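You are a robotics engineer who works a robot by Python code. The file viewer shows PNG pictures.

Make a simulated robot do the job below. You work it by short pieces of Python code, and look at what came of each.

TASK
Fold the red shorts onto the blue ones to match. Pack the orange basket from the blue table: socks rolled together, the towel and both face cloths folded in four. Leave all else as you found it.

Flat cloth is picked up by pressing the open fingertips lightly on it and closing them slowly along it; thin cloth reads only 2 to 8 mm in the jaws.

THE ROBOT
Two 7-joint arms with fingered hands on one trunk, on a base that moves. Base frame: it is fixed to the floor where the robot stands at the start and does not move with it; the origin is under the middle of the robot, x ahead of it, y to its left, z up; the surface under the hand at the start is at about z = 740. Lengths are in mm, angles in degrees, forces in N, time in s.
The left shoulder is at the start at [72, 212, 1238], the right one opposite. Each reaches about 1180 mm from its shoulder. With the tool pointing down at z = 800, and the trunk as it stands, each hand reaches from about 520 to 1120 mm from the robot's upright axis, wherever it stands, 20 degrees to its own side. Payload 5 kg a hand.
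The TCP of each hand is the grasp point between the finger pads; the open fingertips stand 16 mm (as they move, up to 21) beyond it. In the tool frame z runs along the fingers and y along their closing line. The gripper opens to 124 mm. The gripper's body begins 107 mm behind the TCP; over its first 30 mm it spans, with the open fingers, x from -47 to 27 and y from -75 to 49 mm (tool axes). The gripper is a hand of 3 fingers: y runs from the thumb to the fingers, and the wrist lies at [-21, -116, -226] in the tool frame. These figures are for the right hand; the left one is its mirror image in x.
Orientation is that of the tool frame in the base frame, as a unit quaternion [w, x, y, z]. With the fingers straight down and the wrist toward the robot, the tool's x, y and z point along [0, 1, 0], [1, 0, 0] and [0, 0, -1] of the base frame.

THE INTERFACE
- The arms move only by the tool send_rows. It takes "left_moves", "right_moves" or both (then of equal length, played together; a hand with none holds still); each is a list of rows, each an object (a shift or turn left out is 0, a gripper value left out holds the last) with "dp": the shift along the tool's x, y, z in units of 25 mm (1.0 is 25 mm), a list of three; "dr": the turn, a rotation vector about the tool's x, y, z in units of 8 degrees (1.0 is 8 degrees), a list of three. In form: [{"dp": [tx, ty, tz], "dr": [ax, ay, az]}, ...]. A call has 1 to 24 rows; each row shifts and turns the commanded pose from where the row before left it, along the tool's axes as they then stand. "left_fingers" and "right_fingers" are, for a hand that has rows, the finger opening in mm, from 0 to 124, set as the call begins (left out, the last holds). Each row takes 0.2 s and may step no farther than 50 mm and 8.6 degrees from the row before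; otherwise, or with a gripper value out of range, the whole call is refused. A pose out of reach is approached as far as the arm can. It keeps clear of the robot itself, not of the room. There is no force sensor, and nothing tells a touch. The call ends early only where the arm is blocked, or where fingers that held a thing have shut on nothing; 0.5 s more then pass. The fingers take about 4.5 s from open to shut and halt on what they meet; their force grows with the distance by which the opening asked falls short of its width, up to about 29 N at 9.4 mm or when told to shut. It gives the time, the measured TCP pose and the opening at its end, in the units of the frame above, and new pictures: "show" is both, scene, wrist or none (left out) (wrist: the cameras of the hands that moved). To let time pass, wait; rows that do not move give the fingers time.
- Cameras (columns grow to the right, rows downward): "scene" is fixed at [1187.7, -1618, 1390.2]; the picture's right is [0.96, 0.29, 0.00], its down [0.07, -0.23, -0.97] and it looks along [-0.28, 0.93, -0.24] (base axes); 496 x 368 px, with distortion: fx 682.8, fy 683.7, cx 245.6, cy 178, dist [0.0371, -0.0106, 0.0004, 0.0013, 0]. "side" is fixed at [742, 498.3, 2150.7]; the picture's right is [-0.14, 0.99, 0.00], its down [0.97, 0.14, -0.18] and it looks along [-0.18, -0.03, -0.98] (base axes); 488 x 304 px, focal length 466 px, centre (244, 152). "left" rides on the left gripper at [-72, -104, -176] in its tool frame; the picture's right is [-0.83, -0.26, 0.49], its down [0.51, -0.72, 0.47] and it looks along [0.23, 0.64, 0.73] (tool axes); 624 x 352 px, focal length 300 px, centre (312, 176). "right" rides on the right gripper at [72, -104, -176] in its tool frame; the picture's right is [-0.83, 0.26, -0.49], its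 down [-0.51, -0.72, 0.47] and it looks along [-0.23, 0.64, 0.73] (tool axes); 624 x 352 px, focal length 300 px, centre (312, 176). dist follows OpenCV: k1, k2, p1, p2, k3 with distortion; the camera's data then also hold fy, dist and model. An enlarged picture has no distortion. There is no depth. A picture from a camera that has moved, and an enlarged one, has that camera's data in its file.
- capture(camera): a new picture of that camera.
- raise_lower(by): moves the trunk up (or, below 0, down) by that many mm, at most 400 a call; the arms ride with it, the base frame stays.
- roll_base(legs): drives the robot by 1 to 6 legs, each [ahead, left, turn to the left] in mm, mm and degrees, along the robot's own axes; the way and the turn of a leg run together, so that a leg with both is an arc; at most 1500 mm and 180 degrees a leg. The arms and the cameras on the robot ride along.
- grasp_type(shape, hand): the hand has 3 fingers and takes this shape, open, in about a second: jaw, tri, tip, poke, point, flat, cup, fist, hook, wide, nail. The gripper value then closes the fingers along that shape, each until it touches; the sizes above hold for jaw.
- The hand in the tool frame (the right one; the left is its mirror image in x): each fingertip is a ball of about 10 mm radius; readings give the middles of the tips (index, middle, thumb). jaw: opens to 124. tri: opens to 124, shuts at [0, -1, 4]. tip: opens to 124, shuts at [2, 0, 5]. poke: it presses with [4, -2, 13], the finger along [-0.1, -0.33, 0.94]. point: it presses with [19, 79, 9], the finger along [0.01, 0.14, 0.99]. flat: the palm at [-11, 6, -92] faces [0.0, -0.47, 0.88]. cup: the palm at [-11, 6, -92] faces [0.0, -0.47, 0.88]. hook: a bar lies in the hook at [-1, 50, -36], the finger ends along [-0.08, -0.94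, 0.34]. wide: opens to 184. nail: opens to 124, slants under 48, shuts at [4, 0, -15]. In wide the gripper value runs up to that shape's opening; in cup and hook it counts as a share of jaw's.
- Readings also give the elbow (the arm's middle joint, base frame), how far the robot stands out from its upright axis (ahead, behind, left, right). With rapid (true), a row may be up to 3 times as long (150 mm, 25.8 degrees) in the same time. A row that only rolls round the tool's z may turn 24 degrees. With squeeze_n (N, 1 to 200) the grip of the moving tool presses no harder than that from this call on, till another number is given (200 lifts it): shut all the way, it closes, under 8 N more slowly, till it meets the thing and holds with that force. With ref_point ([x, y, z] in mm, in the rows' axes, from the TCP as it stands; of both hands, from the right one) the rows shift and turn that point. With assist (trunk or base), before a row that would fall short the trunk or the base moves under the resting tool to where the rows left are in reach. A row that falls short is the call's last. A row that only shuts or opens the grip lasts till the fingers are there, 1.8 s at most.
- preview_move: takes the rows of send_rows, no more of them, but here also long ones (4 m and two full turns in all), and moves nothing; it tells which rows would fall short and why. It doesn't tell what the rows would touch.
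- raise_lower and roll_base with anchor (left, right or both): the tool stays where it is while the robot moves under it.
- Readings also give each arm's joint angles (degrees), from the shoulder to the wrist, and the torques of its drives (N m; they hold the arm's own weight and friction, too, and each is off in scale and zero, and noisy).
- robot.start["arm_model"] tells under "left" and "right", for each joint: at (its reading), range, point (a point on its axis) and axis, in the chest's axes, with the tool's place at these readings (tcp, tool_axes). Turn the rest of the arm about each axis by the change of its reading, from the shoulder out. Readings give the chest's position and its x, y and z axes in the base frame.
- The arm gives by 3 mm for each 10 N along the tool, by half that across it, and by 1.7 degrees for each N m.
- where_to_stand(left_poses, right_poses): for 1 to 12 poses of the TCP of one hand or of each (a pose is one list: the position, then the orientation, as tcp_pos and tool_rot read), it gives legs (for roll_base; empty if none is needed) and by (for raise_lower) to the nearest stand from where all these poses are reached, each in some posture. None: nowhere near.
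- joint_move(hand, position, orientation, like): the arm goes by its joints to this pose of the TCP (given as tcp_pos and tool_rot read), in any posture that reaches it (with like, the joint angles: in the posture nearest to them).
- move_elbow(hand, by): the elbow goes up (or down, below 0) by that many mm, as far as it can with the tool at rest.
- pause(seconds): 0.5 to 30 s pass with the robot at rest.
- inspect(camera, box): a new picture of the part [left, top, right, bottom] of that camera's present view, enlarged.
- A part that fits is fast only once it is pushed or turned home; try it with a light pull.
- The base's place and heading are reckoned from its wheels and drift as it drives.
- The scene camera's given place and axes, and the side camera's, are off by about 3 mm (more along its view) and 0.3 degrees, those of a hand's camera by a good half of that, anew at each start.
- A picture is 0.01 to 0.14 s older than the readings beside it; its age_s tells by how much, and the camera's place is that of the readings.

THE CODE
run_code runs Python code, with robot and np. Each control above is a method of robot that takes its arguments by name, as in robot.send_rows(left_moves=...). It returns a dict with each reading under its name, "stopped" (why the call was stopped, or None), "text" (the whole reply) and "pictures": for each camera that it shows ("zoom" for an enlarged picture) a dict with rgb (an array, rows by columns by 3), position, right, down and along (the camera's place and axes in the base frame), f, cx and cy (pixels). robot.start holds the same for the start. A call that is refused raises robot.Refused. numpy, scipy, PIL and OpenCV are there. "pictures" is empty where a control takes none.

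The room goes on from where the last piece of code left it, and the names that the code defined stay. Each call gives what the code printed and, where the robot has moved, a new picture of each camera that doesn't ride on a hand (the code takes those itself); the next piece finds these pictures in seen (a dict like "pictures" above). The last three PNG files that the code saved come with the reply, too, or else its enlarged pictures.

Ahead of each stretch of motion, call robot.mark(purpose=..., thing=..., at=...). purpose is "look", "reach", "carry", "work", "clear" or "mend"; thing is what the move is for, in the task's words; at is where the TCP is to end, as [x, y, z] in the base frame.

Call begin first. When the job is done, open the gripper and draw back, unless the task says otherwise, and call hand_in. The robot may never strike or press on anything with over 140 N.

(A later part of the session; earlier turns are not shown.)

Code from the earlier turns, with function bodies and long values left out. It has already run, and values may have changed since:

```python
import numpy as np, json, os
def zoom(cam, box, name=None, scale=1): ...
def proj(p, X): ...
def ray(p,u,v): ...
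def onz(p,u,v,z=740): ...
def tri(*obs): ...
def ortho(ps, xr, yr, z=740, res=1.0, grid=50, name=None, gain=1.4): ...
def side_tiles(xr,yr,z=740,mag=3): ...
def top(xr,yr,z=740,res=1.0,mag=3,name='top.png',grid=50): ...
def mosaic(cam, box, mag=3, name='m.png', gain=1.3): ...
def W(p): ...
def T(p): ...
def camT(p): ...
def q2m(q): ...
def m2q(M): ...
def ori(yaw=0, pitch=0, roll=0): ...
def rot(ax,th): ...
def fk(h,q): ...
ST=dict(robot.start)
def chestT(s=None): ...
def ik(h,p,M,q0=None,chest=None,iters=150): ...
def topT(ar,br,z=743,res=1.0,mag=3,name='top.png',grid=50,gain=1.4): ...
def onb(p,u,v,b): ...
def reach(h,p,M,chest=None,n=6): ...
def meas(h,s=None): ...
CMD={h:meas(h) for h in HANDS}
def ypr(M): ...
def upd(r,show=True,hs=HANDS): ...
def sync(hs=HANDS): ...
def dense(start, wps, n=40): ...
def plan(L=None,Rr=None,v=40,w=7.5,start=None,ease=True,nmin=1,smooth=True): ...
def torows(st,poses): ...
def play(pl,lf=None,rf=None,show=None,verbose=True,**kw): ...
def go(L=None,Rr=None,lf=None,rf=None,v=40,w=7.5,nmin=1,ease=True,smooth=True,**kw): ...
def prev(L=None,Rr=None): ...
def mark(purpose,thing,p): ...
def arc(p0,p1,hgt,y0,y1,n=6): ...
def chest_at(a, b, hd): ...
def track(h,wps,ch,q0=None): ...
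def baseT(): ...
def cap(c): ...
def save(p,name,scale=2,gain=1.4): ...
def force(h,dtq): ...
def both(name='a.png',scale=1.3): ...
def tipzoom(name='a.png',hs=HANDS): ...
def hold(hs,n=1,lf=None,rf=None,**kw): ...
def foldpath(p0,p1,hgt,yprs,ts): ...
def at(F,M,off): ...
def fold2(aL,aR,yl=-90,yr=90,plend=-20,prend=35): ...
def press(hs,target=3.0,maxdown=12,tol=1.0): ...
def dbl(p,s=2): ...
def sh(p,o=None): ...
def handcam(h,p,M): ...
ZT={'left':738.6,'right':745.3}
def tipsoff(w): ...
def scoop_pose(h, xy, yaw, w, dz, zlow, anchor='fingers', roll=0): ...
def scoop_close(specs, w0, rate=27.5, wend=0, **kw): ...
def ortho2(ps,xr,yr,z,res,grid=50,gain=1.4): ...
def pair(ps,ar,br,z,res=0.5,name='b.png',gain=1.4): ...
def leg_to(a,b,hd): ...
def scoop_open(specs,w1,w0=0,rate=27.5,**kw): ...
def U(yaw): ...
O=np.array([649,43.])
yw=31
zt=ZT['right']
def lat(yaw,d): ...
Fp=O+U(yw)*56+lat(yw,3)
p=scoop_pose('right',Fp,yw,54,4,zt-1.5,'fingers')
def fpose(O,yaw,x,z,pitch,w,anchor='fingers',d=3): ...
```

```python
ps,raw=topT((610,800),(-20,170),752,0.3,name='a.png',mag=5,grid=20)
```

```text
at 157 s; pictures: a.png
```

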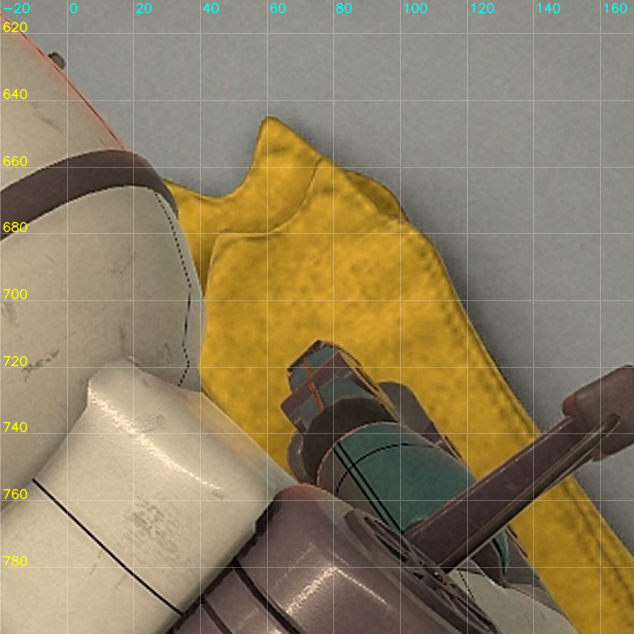

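```python
Fp=O+U(yw)*80+lat(yw,5)
p=scoop_pose('right',Fp,yw,32,0,zt-2,'fingers')
mark('mend','socks',p[0])
r=go(Rr=[fpose(O,yw,96,52,-28,16),(p[0]+[3,2,30],ori(yw,-3)),p],rf=32,v=12,w=7,verbose=False)
mark('work','socks',np.r_[O+U(yw)*95,785])
r=scoop_close({'right':dict(xy=Fp,yaw=yw,dz=0,zlow=zt-2,anchor='fingers')},32,wend=0)
r=hold(('right',),1,rf=0,verbose=False)
r=go(Rr=[fpose(O,yw,82,30,0,0,d=4),fpose(O,yw,90,42,-14,0,d=3),fpose(O,yw,102,42,-28,0,d=3)],v=10,w=7)
lz=camT(zoom('left',[400,0,580,102],'c.png',1.5)); zoom('scene',[225,185,325,260],'b.png',1.6);
```

```text
R p=[707.8  84.7 762.1] ypr=[31.2  4.4 -0.3] err=[1.2 1.2 4.5] w=0.0 tips=[[8.9, 6.4, 6.0], [-16.3, 5.0, 6.8], [0.1, -13.1, 4.8]] elb=[ 323. -342.  961.]
t 161.2 stopped: None
R p=[729.9  96.  796.1] ypr=[ 31.  -28.1   0. ] err=[ 0.2  1.  -0.1] w=0.0 tips=[[7.6, 6.1, 6.1], [-14.1, 5.2, 4.7], [-1.3, -9.8, 3.7]] elb=[ 455. -250.  985.]
t 164.0 stopped: None
at 164 s; pictures: scene, side, c.png, b.png
```

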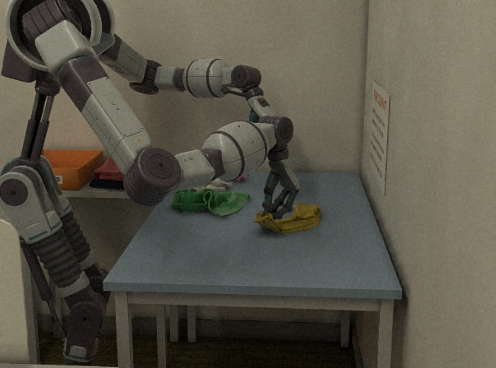

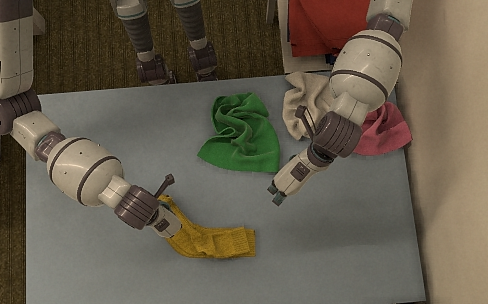

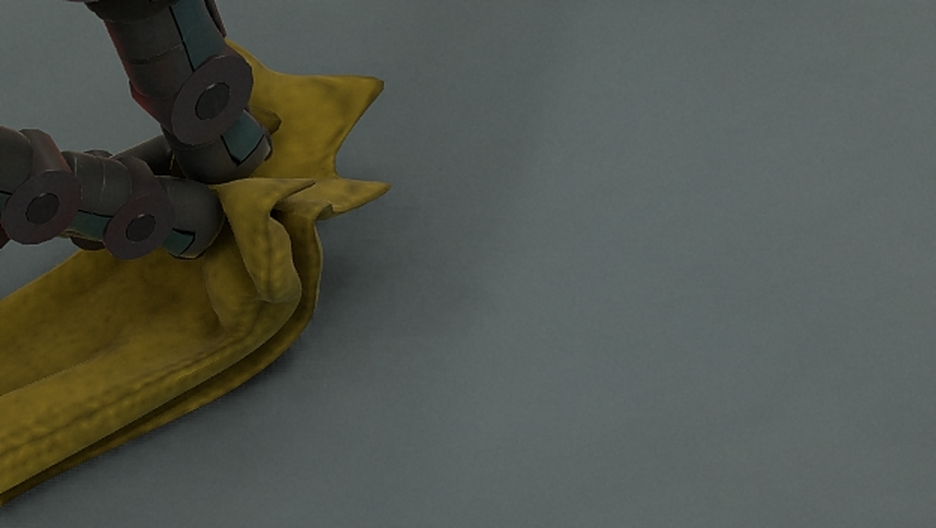

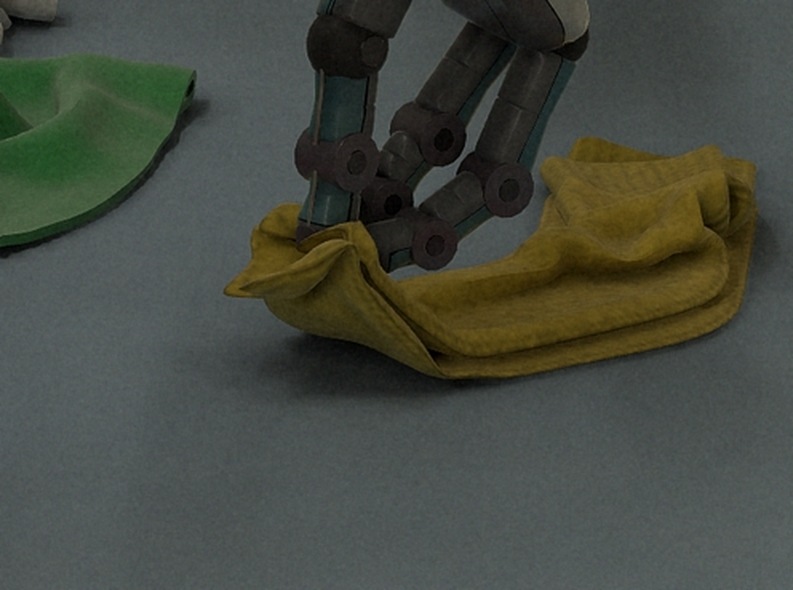

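```python
r=go(Rr=[fpose(O,yw,118,40,-40,0),fpose(O,yw,130,31,-44,0)],v=8,w=6,verbose=False)
zoom('scene',[235,185,335,260],'a.png',1.5);
r=play({'right':[fpose(O,yw,130,31,-44+3*i,min(30,5.5*(i+1))) for i in range(6)]},rf=30)
lz=camT(zoom('left',[380,0,560,102],'c.png',1.5)); zoom('scene',[235,185,335,260],'b.png',1.5);
```

```text
R p=[742.8 103.3 792.7] ypr=[ 31.  -29.2  -0. ] err=[0.2 0.5 0.1] w=31.3 tips=[[8.6, 24.9, 5.1], [-15.9, 25.1, 5.4], [-0.1, -26.1, 3.2]] elb=[ 468. -239.  990.]
t 167.5 stopped: None
at 168 s; pictures: scene, side, a.png, c.png, b.png
```

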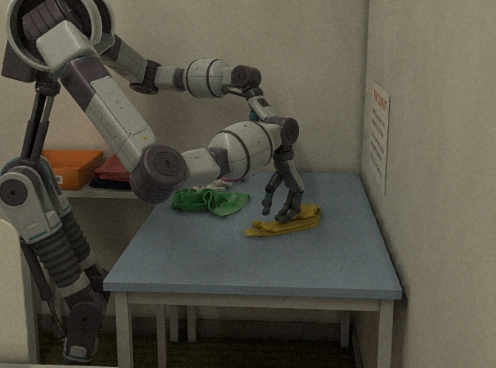

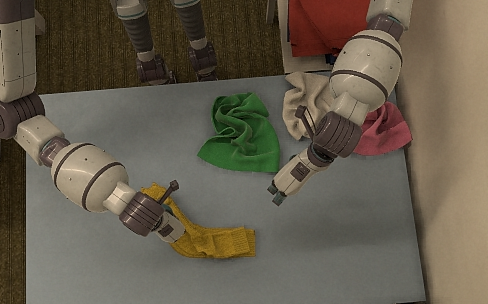

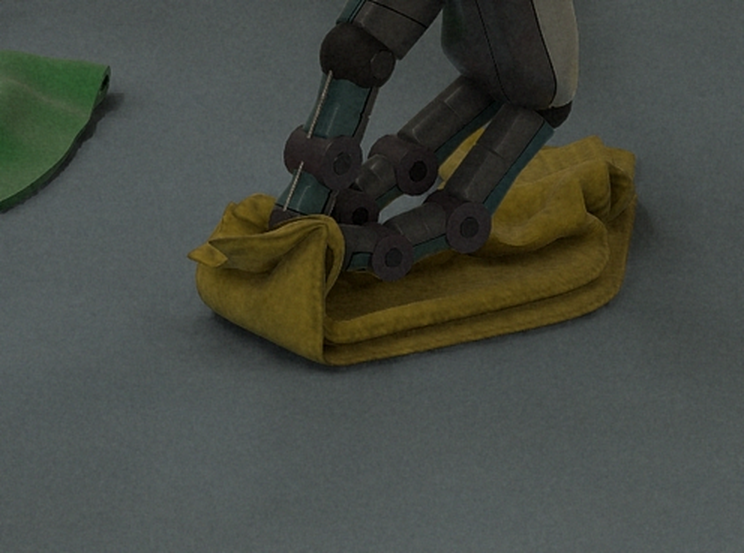

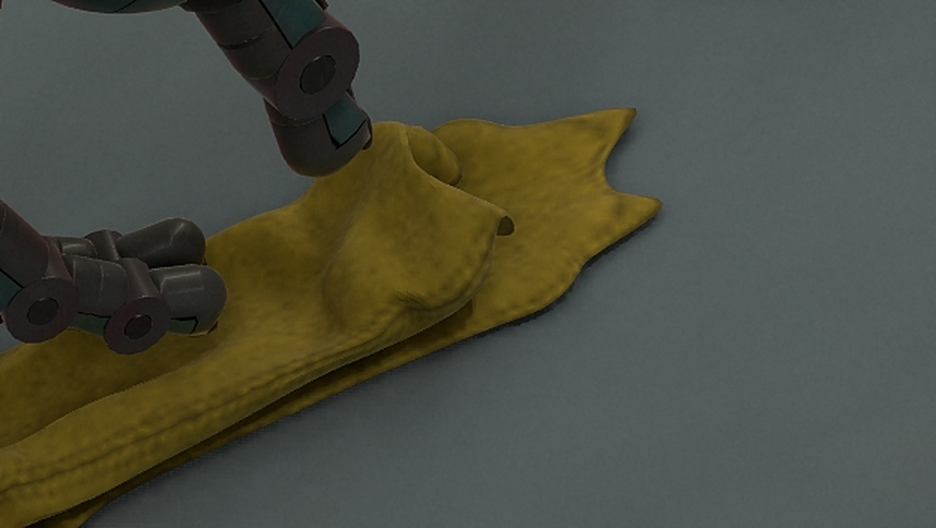

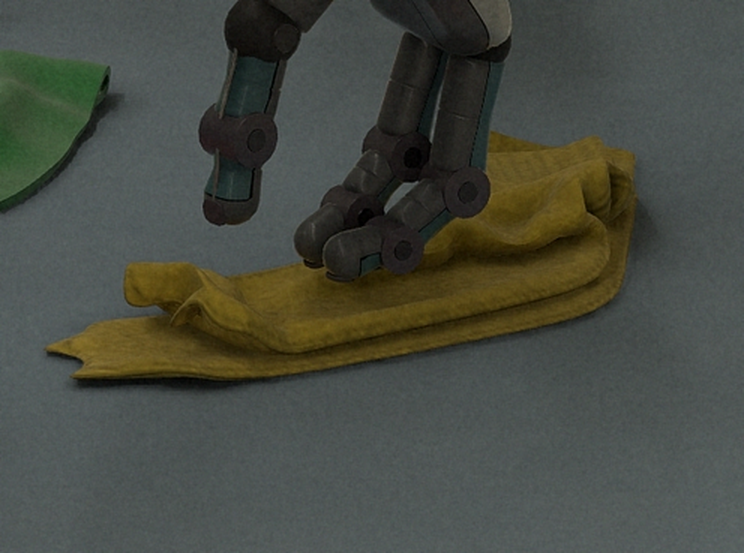

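```python
mark('mend','socks',fpose(O,yw,45,60,10,54)[0])
r=go(Rr=[fpose(O,yw,122,58,-20,36),fpose(O,yw,80,68,0,50),fpose(O,yw,50,58,10,54)],rf=54,v=20,w=7)
lz=camT(zoom('left',[420,0,600,102],'c.png',1.5)); zoom('scene',[225,190,325,265],'b.png',1.5); rr=cap('right'); pair([rr],(610,800),(-10,170),757,0.3,'a.png')
```

```text
R p=[658.9  52.7 801.3] ypr=[31.   9.7  0.1] err=[ 0.2  0.4 -0.6] w=52.7 tips=[[8.0, 36.6, 4.4], [-16.5, 36.9, 4.3], [-0.5, -37.4, 3.2]] elb=[ 273. -397.  986.]
t 169.6 stopped: None
at 170 s; pictures: scene, side, c.png, b.png, a.png
```

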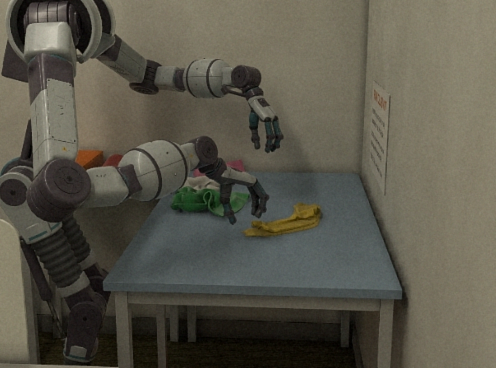

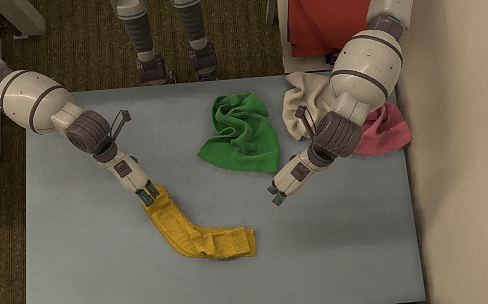

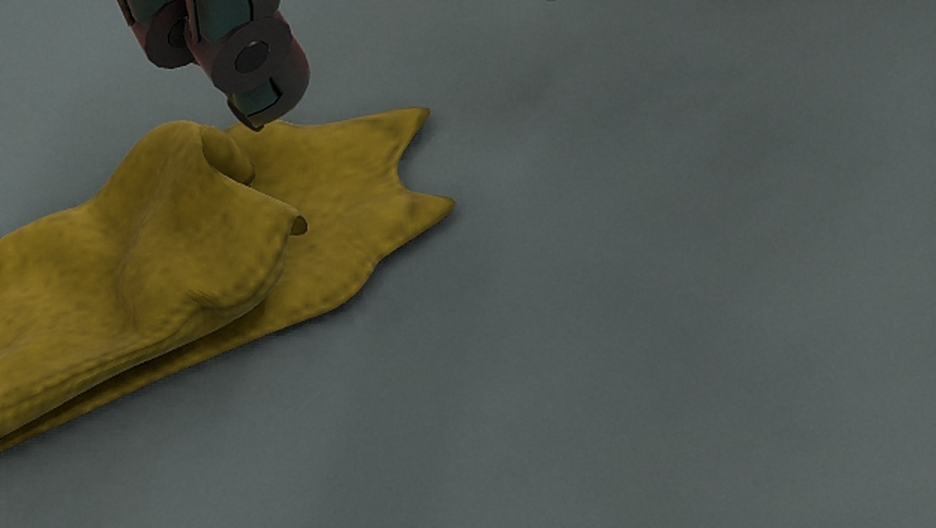

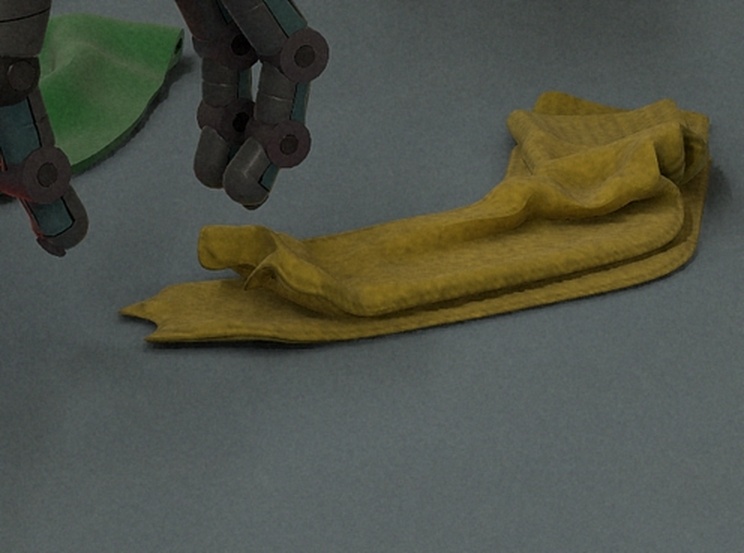

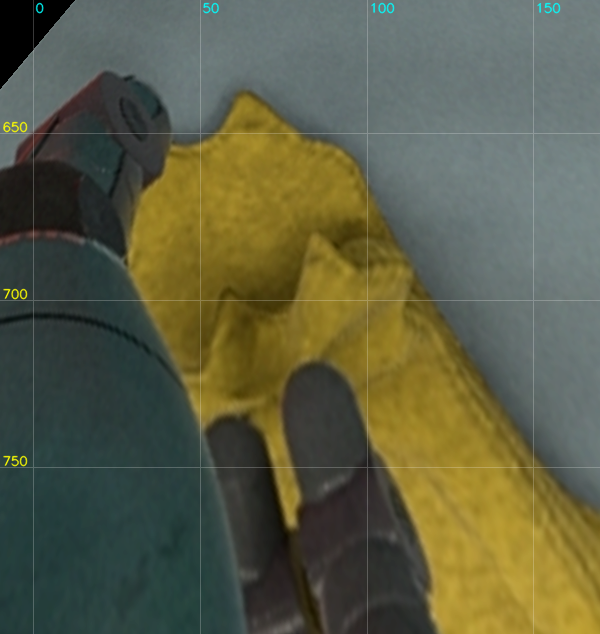

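```python
Fp=O+U(yw)*72+lat(yw,6)
p=scoop_pose('right',Fp,yw,52,1,zt-2,'fingers')
mark('reach','socks',p[0])
r=go(Rr=[fpose(O,yw,92,48,2,52,d=6),fpose(O,yw,88,27,-2,52,d=6),fpose(O,yw,76,17,0,52,d=6),p],v=10,w=6,verbose=False)
zoom('scene',[225,190,325,265],'a.png',1.5);
mark('work','socks',np.r_[O+U(yw)*125,775])
r=scoop_close({'right':dict(xy=Fp,yaw=yw,dz=1,zlow=zt-2,anchor='fingers')},52,wend=0)
r=hold(('right',),1,rf=0,verbose=False)
r=go(Rr=[fpose(O,yw,76,30,2,0,d=5),fpose(O,yw,92,48,-12,0,d=4),fpose(O,yw,115,48,-22,0),fpose(O,yw,134,34,-22,0)],v=10,w=7)
lz=camT(zoom('left',[380,0,560,102],'c.png',1.5)); zoom('scene',[235,185,335,260],'b.png',1.5);
```

```text
R p=[698.4  80.6 762. ] ypr=[31.3  6.9  0.2] err=[-0.6  0.5  3.9] w=0.9 tips=[[8.8, 9.8, 5.0], [-16.4, 6.8, 6.3], [0.0, -15.7, 3.5]] elb=[ 308. -354.  964.]
t 174.6 stopped: None
R p=[756.4 111.8 787.5] ypr=[ 31.1 -22.1  -0.2] err=[0.1 0.8 0. ] w=0.0 tips=[[7.5, 4.2, 5.3], [-16.3, 3.0, 4.8], [0.3, -14.4, 4.0]] elb=[ 455. -246.  984.]
t 178.9 stopped: None
at 179 s; pictures: scene, side, a.png, c.png, b.png
```

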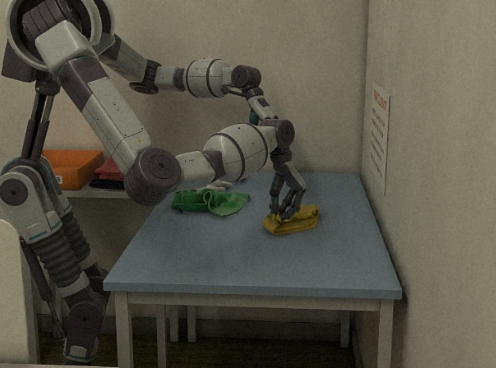

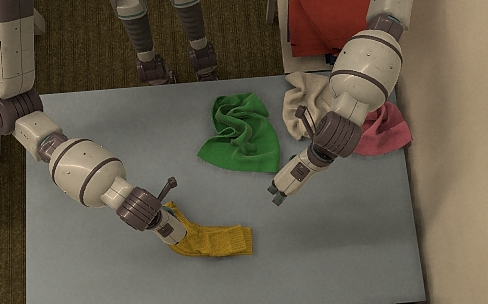

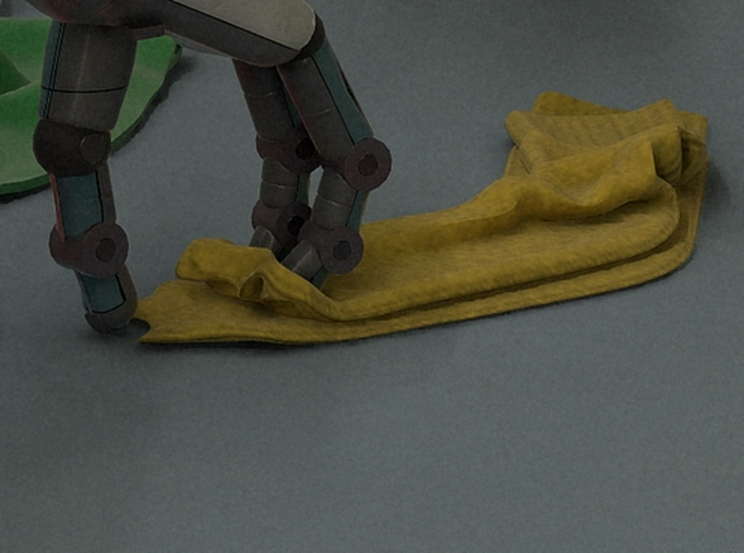

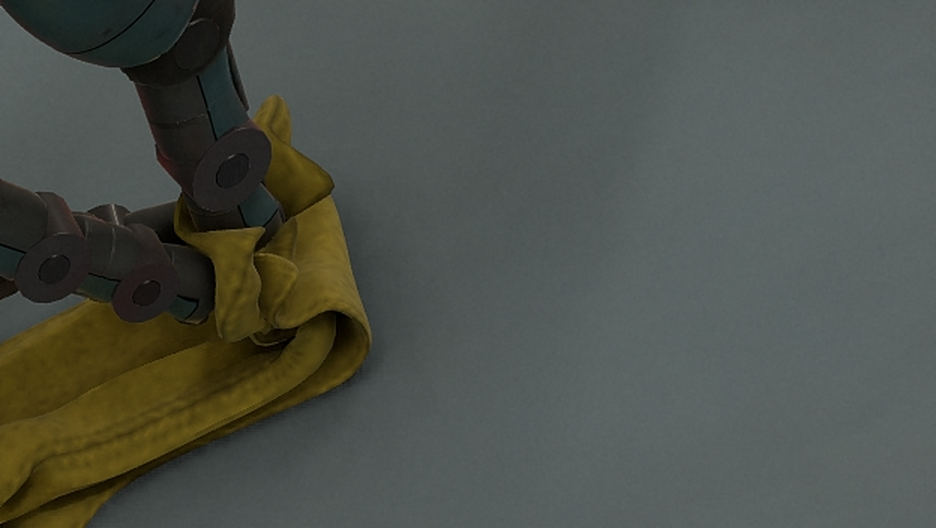

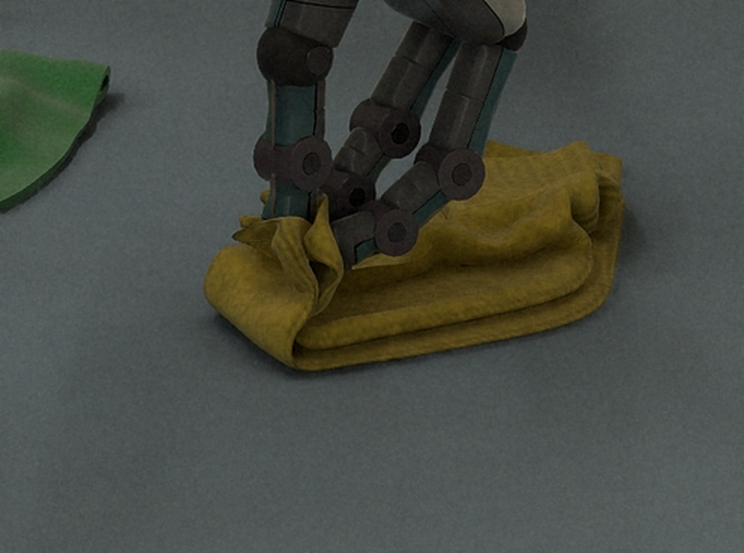

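```python
r=go(Rr=[fpose(O,yw,120,24,-5,0,'thumb'),fpose(O,yw,122,15,8,0,'thumb')],v=8,w=6,verbose=False)
r=play({'right':[fpose(O,yw,122+1.2*i,14,8+4*(i+1),min(26,5.5*(i+1)),'thumb') for i in range(5)]},rf=26)
lz=camT(zoom('left',[380,0,560,102],'c.png',1.5)); zoom('scene',[235,185,335,260],'b.png',1.5);
```

```text
R p=[772.5 121.1 778. ] ypr=[31.5 27.7 -0.5] err=[-0.4  0.2  4.3] w=30.1 tips=[[9.6, 23.2, 5.1], [-15.4, 23.4, 4.5], [0.1, -26.5, 2.5]] elb=[ 287. -310.  929.]
t 182.4 stopped: None
at 184 s; pictures: scene, side, c.png, b.png
```

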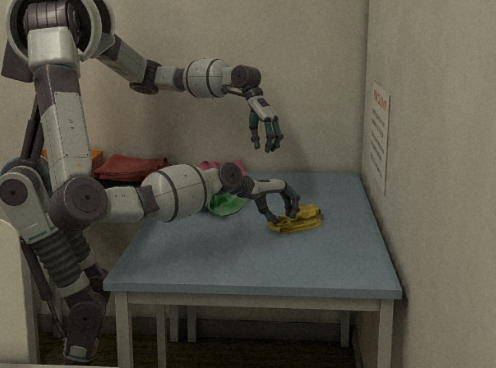

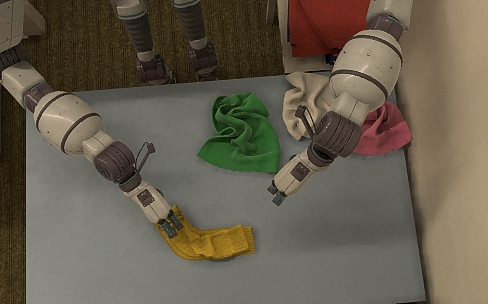

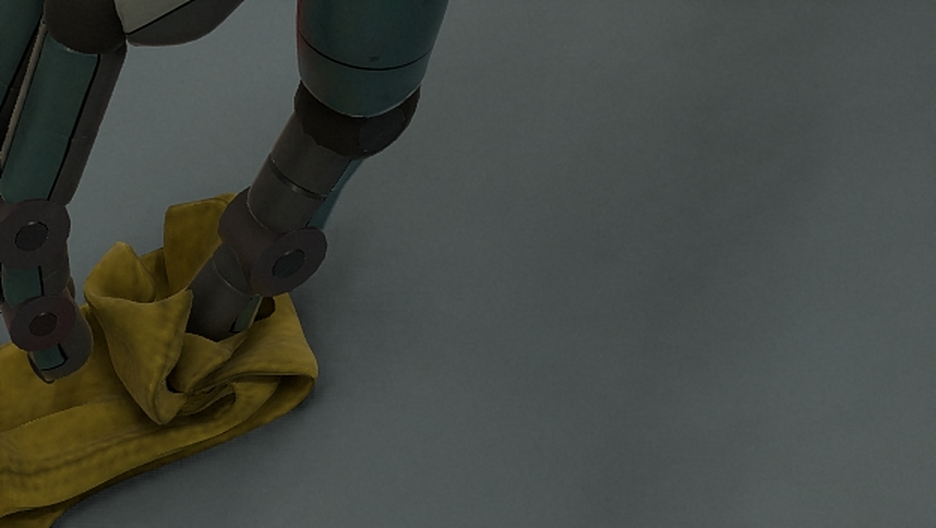

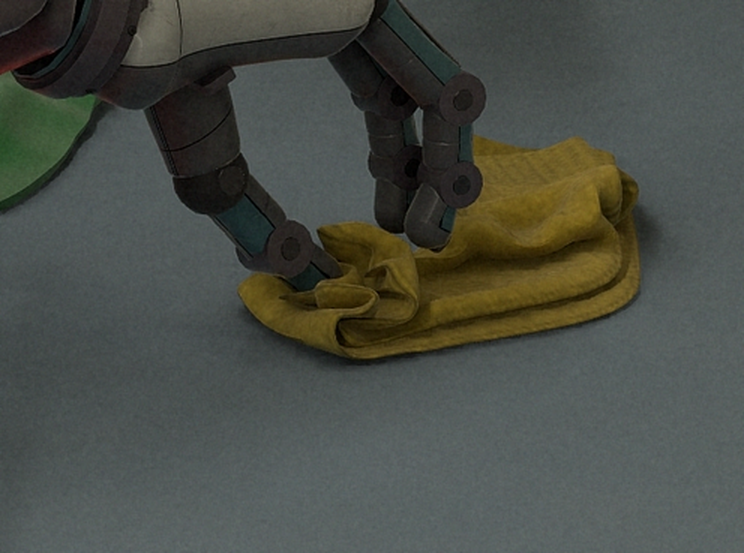

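```python
r=go(Rr=[fpose(O,yw,127,24,24,28,'thumb'),fpose(O,yw,124,40,14,28,'thumb')],v=7,w=5)
lz=camT(zoom('left',[380,0,560,102],'c.png',1.5)); zoom('scene',[235,185,335,260],'b.png',1.5);
```

```text
R p=[773.5 122.1 794.7] ypr=[31.1 14.  -0.1] err=[-0.3  0.6 -0. ] w=28.2 tips=[[9.6, 23.2, 5.1], [-15.4, 23.4, 4.5], [0.4, -23.5, 2.7]] elb=[ 350. -315.  955.]
t 185.4 stopped: None
at 186 s; pictures: scene, side, c.png, b.png
```

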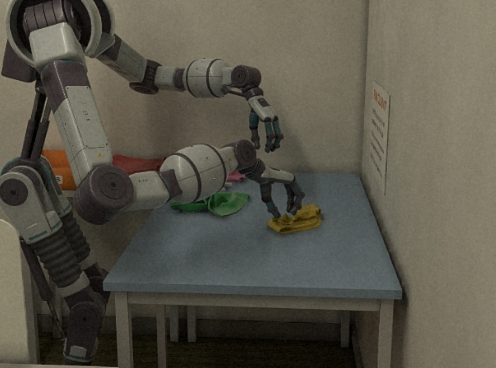

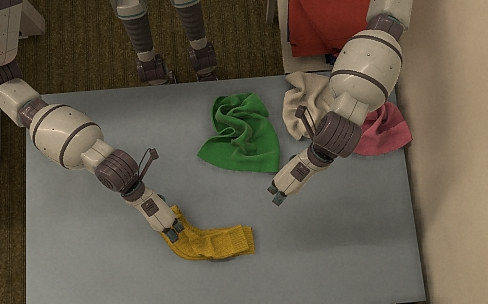

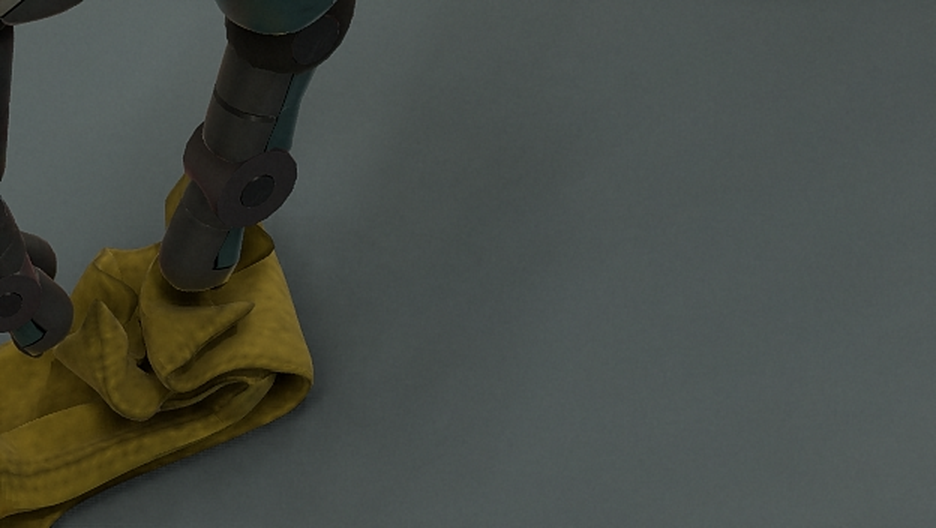

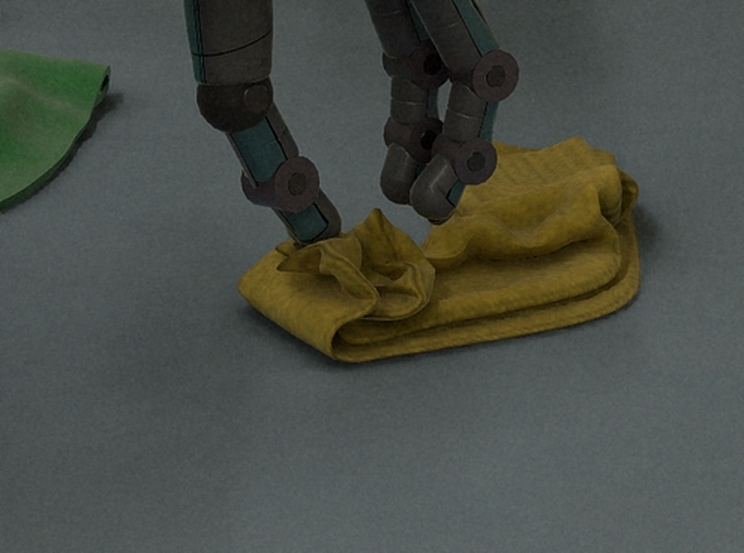

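```python
ps,raw=topT((680,930),(30,380),756,0.4,name='a.png',mag=5,grid=25); lz=camT(zoom('left',[330,0,560,130])); rr=cap('right'); pair([lz,rr],(680,930),(30,280),[752,758],0.4,'b.png')
```

```text
at 186 s; pictures: a.png, b.png
```

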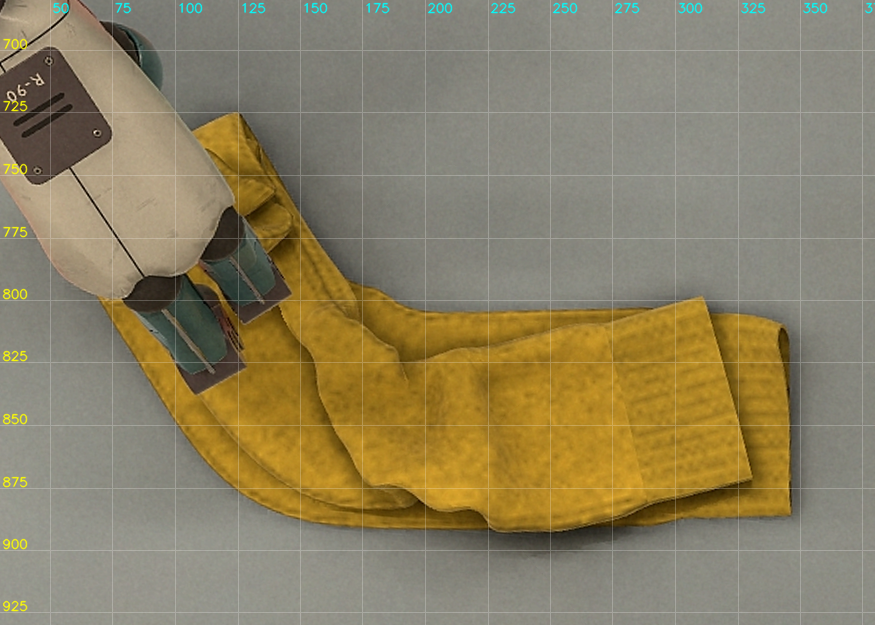

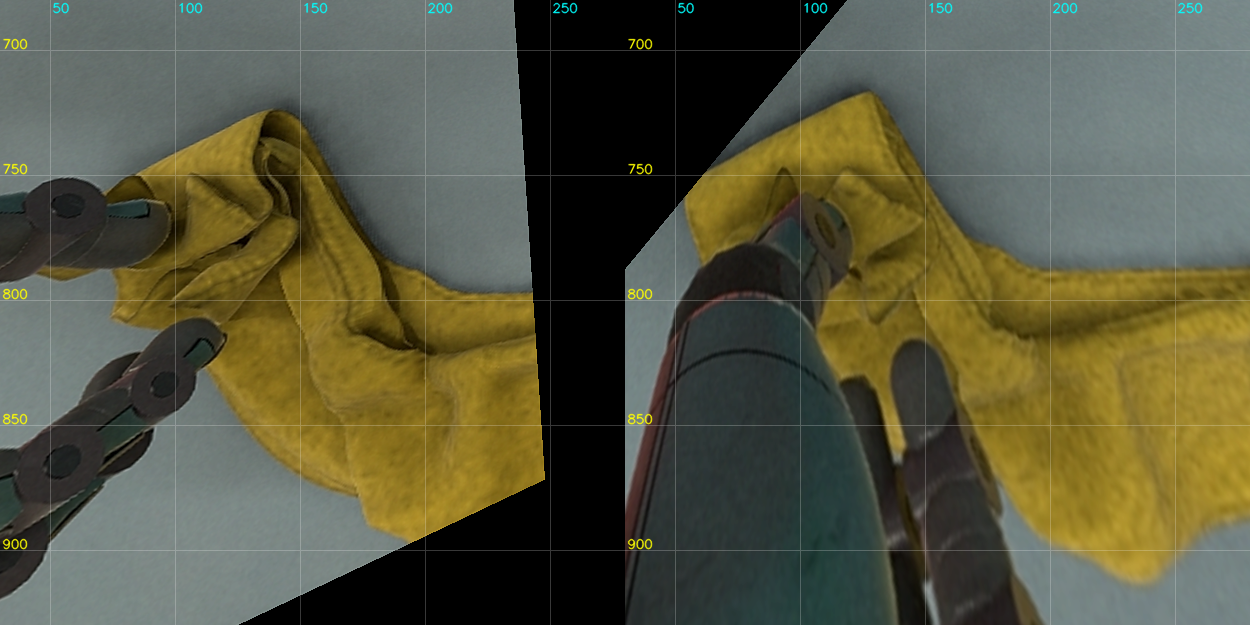

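```python
def dpose(xy,z,yaw,pitch,w,anchor='fingers'):
    t,f=tipsoff(w); return at([xy[0],xy[1],zt+z],ori(yaw,pitch),{'fingers':f,'thumb':t,'mid':(t+f)/2}[anchor])
Fp=np.array([777,114.])+lat(27,3)
p=scoop_pose('right',Fp,27,46,9,zt-1.5,'fingers')
mark('reach','socks',p[0])
r=go(Rr=[dpose(Fp+U(27)*8,58,28,8,46),dpose(Fp,45,27,9,46),p],rf=46,v=9,w=6,verbose=True)
zoom('scene',[235,185,335,260],'a.png',1.5);
mark('work','socks',[825,160,785])
r=scoop_close({'right':dict(xy=Fp,yaw=27,dz=9,zlow=zt-0.5,anchor='fingers')},46,wend=0)
lz=camT(zoom('left',[380,0,560,102],'c.png',1.5)); zoom('scene',[235,185,335,260],'b.png',1.5);
```

```text
R p=[745.8 102.2 764.7] ypr=[27.3  9.  -0. ] err=[-0.5  0.4  2.1] w=46.8 tips=[[9.0, 33.3, 5.5], [-15.5, 32.5, 5.3], [-0.2, -34.4, 3.1]] elb=[ 330. -317.  949.]
t 187.8 stopped: None
R p=[764.7 112.9 768. ] ypr=[27.2 30.6  0.2] err=[-1.4  1.1  4.6] w=0.0 tips=[[8.9, 9.6, 5.8], [-15.6, 6.4, 6.6], [-0.3, -15.9, 3.6]] elb=[ 253. -297.  916.]
t 190.2 stopped: None
at 192 s; pictures: scene, side, a.png, c.png, b.png
```

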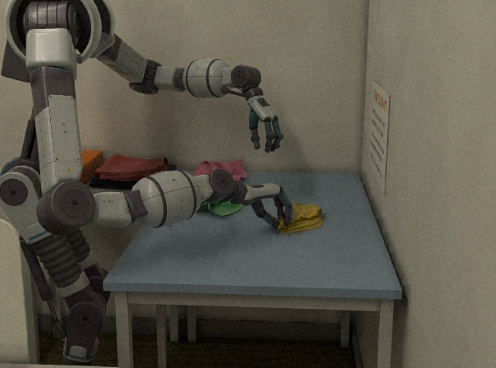

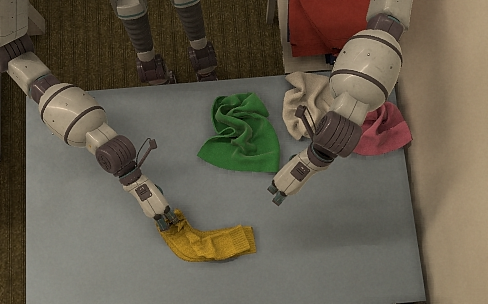

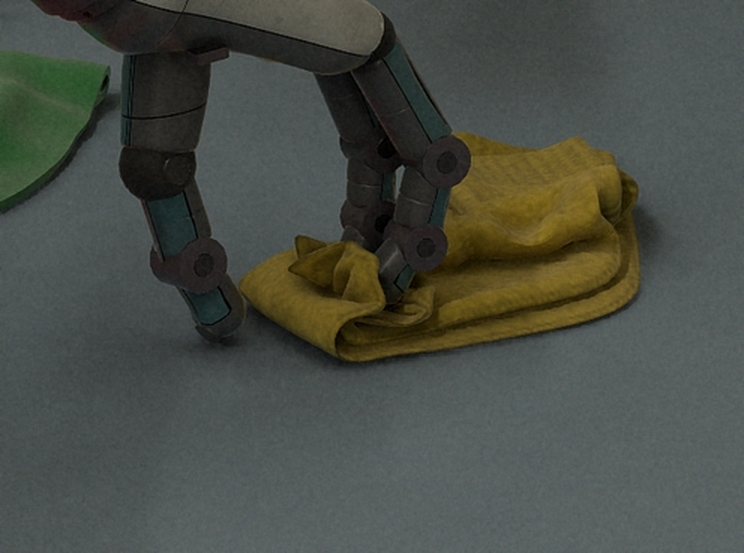

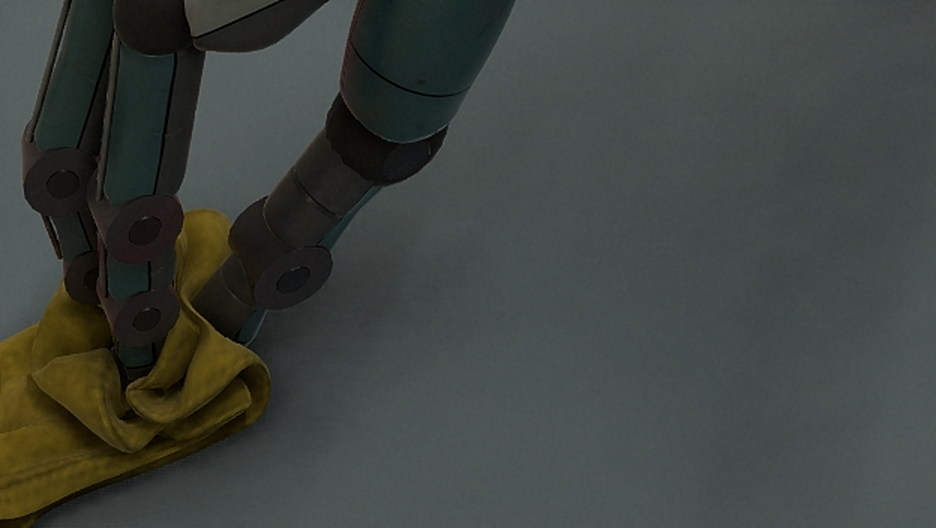

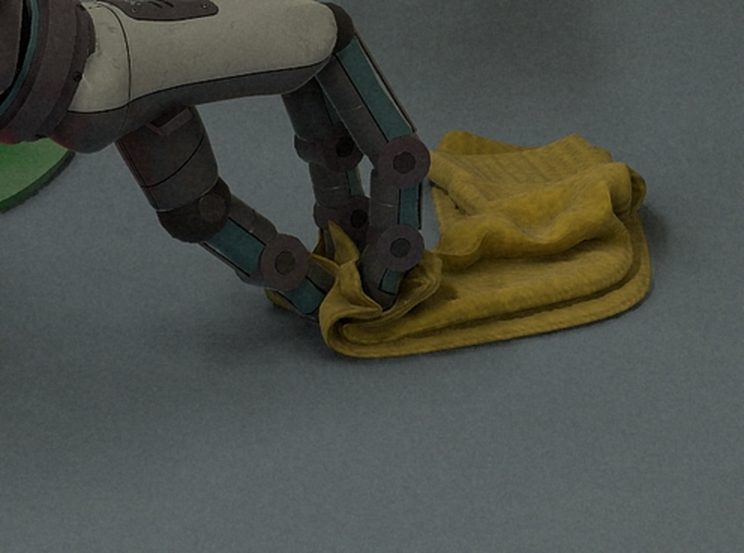

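```python
r=go(Rr=[dpose((782,120),36,29,16,0),dpose((797,131),50,36,-12,0),dpose((814,146),50,44,-36,0),dpose((826,158),42,50,-52,0)],v=10,w=7.5)
lz=camT(zoom('left',[330,0,530,113],'c.png',1.5)); zoom('scene',[245,180,345,255],'b.png',1.5);
```

```text
R p=[824.5 156.5 798.4] ypr=[ 49.8 -52.2  -0.1] err=[-0.2 -0.   0.5] w=0.0 tips=[[9.1, 5.9, 6.5], [-17.1, 1.4, 4.2], [1.5, -14.8, 4.5]] elb=[ 579.  -65. 1081.]
t 196.8 stopped: None
at 197 s; pictures: scene, side, c.png, b.png
```

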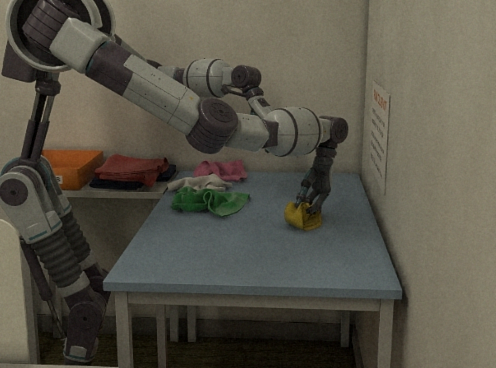

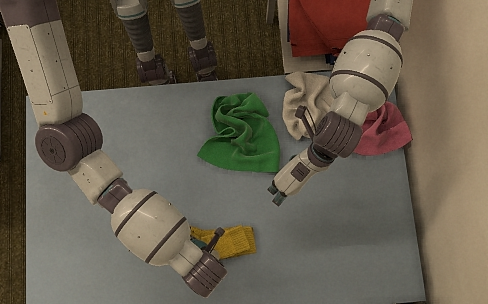

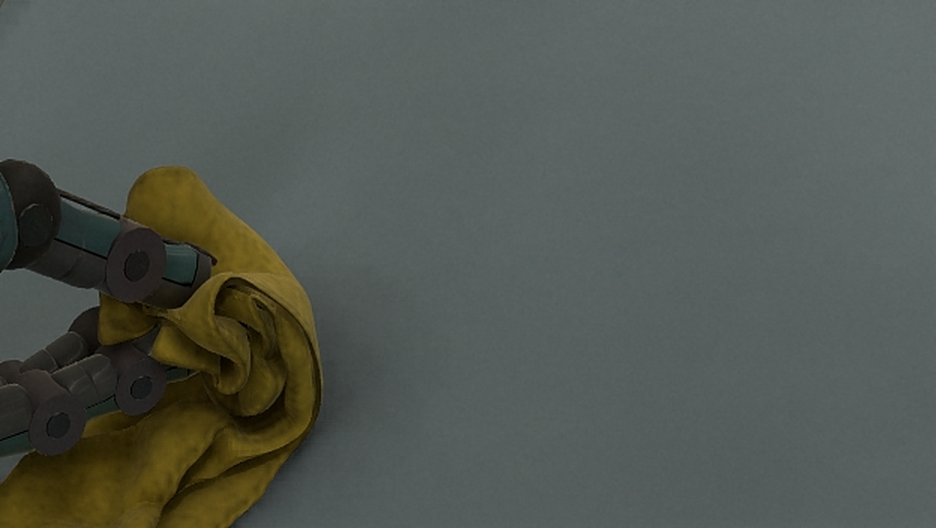

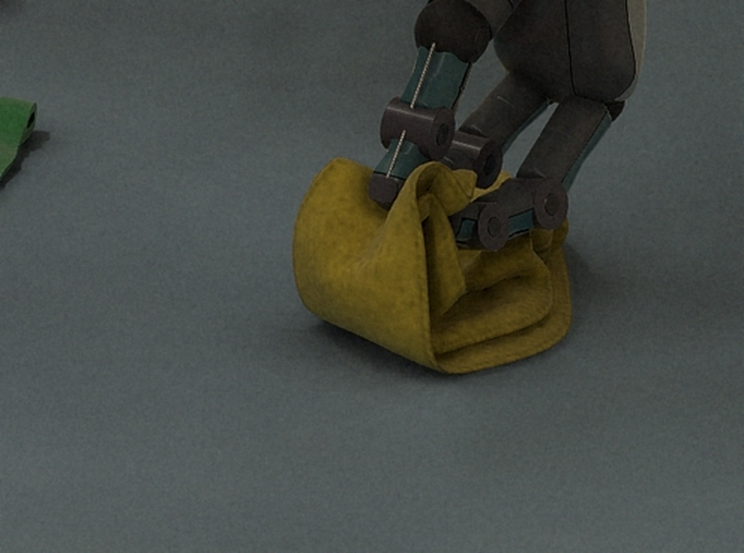

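```python
r=go(Rr=[dpose((833,172),39,56,-52,0),dpose((838,186),36,61,-48,0)],v=7,w=6,verbose=False)
th0=CMD['right'][0]+CMD['right'][1]@tipsoff(0)[0]; print(th0-[0,0,zt])
ps_=[-40.5,-33,-25.5,-18,-10.5,-3,4.5,11]; zs_=[48,45,42,39,36,32,28,25]
pl=[dpose(th0[:2]+U(66)*2.6*(i+1),zs_[i],61+0.7*(i+1),ps_[i],min(28,5.5*(i+1)),'thumb') for i in range(8)]
r=play({'right':pl},rf=28)
lz=camT(zoom('left',[300,0,500,113],'c.png',1.5)); zoom('scene',[255,180,355,255],'b.png',1.5);
```

```text
[831.9 175.   52.2]
R p=[849.7 216.3 779. ] ypr=[66.6 10.9 -0.2] err=[-0.1  0.4  0.5] w=28.2 tips=[[8.2, 23.6, 4.7], [-15.3, 23.8, 6.1], [0.5, -25.2, 3.9]] elb=[ 468. -220.  982.]
t 200.8 stopped: None
at 201 s; pictures: scene, side, c.png, b.png
```

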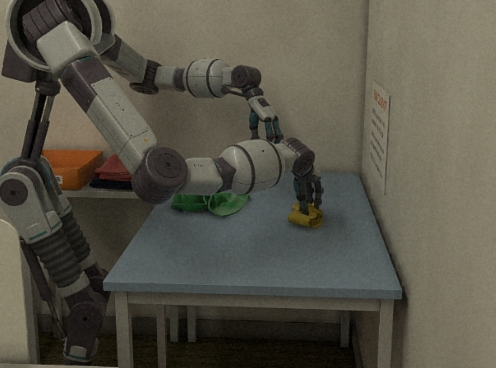

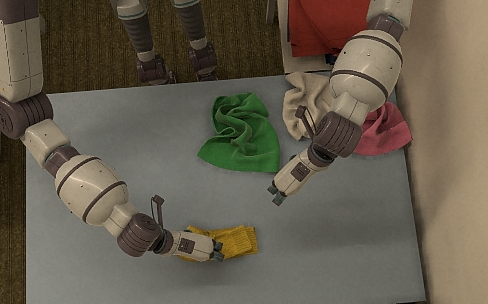

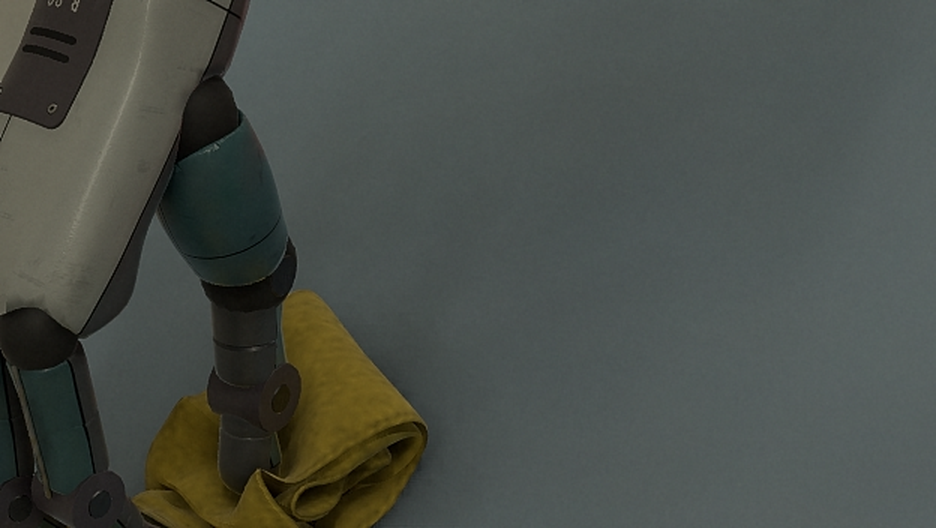

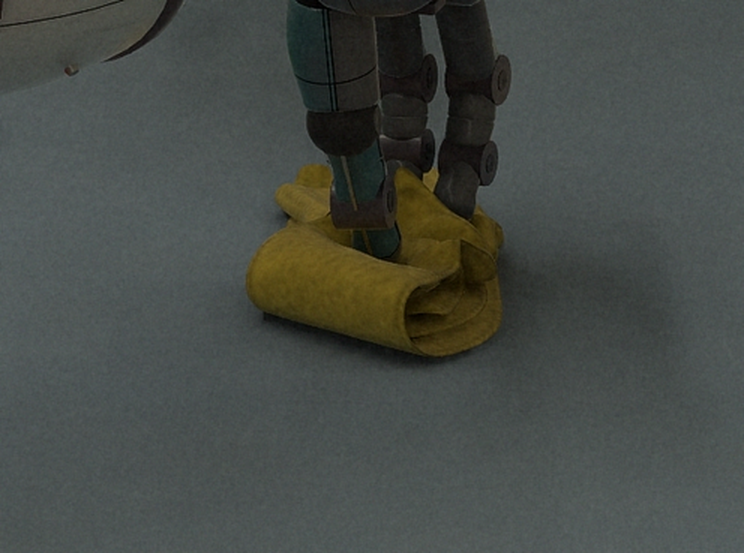

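```python
lz=camT(zoom('left',[310,60,470,150],'c.png',1.6)); rr=cap('right'); tipzoom('b.png',('right',)); ps,raw=topT((740,940),(80,400),765,0.35,name='a.png',mag=5,grid=25)
```

```text
at 201 s; pictures: c.png, b.png, a.png
```

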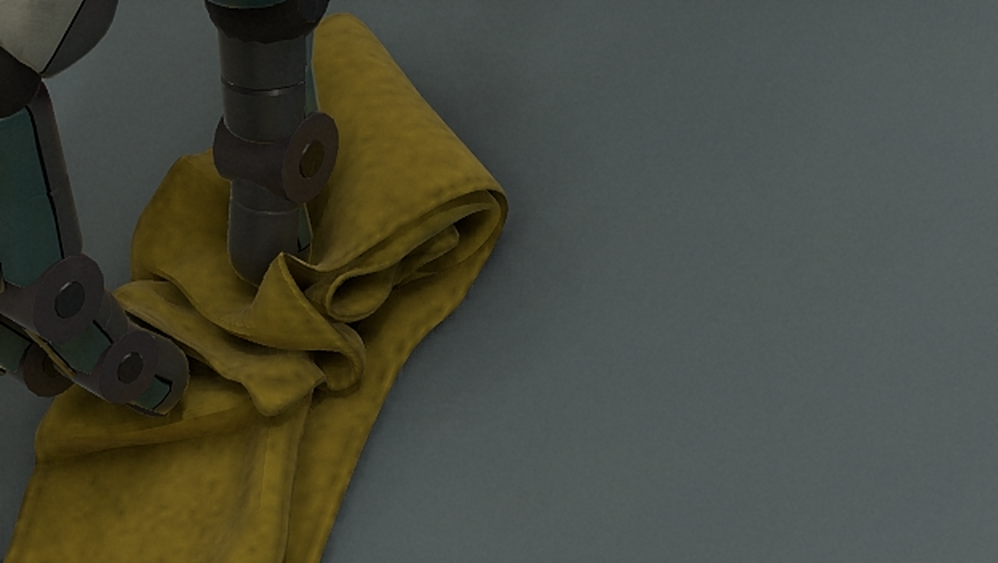

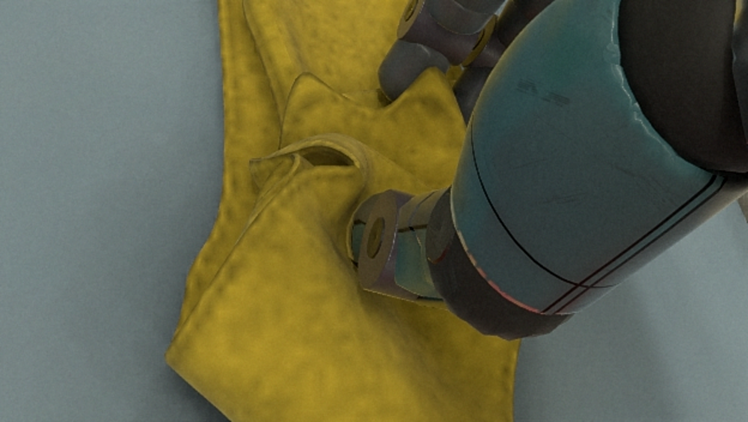

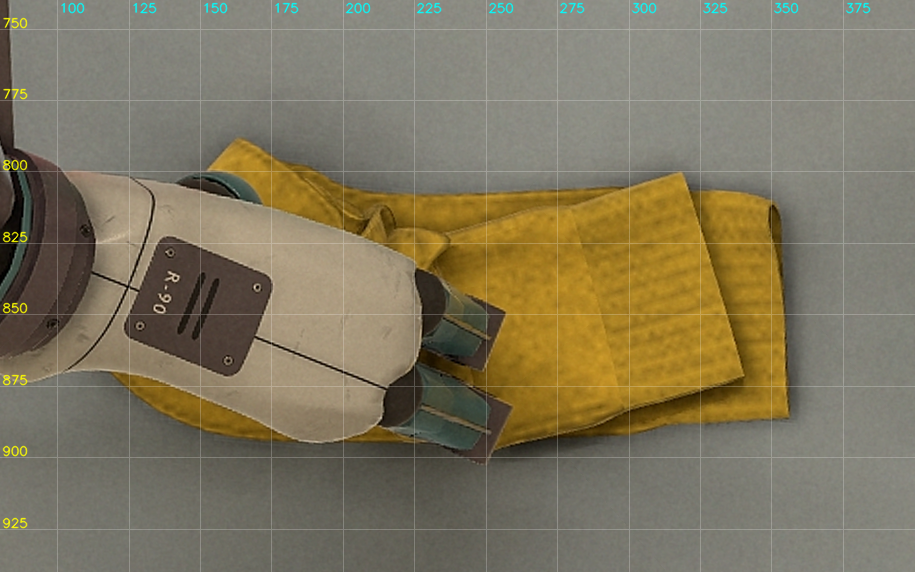

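```python
Fp=np.array([850,222.])+lat(62,3)
p=scoop_pose('right',Fp,62,94,7,zt+0.5,'fingers')
mark('reach','socks',p[0])
t0=CMD['right']
r=go(Rr=[(t0[0]+[0,0,22],t0[1]),dpose(Fp+U(62)*10,72,64,5,60),dpose(Fp+U(62)*3,68,62,4,94)],rf=94,nmin=12,w=6,verbose=False)
zoom('scene',[255,180,355,255],'a.png',1.5); rr=cap('right'); pair([rr],(740,940),(70,300),772,0.35,'b.png'); lz=camT(zoom('left',[310,60,470,150],'c.png',1.5));
```

```text
at 204 s; pictures: scene, side, a.png, b.png, c.png
```

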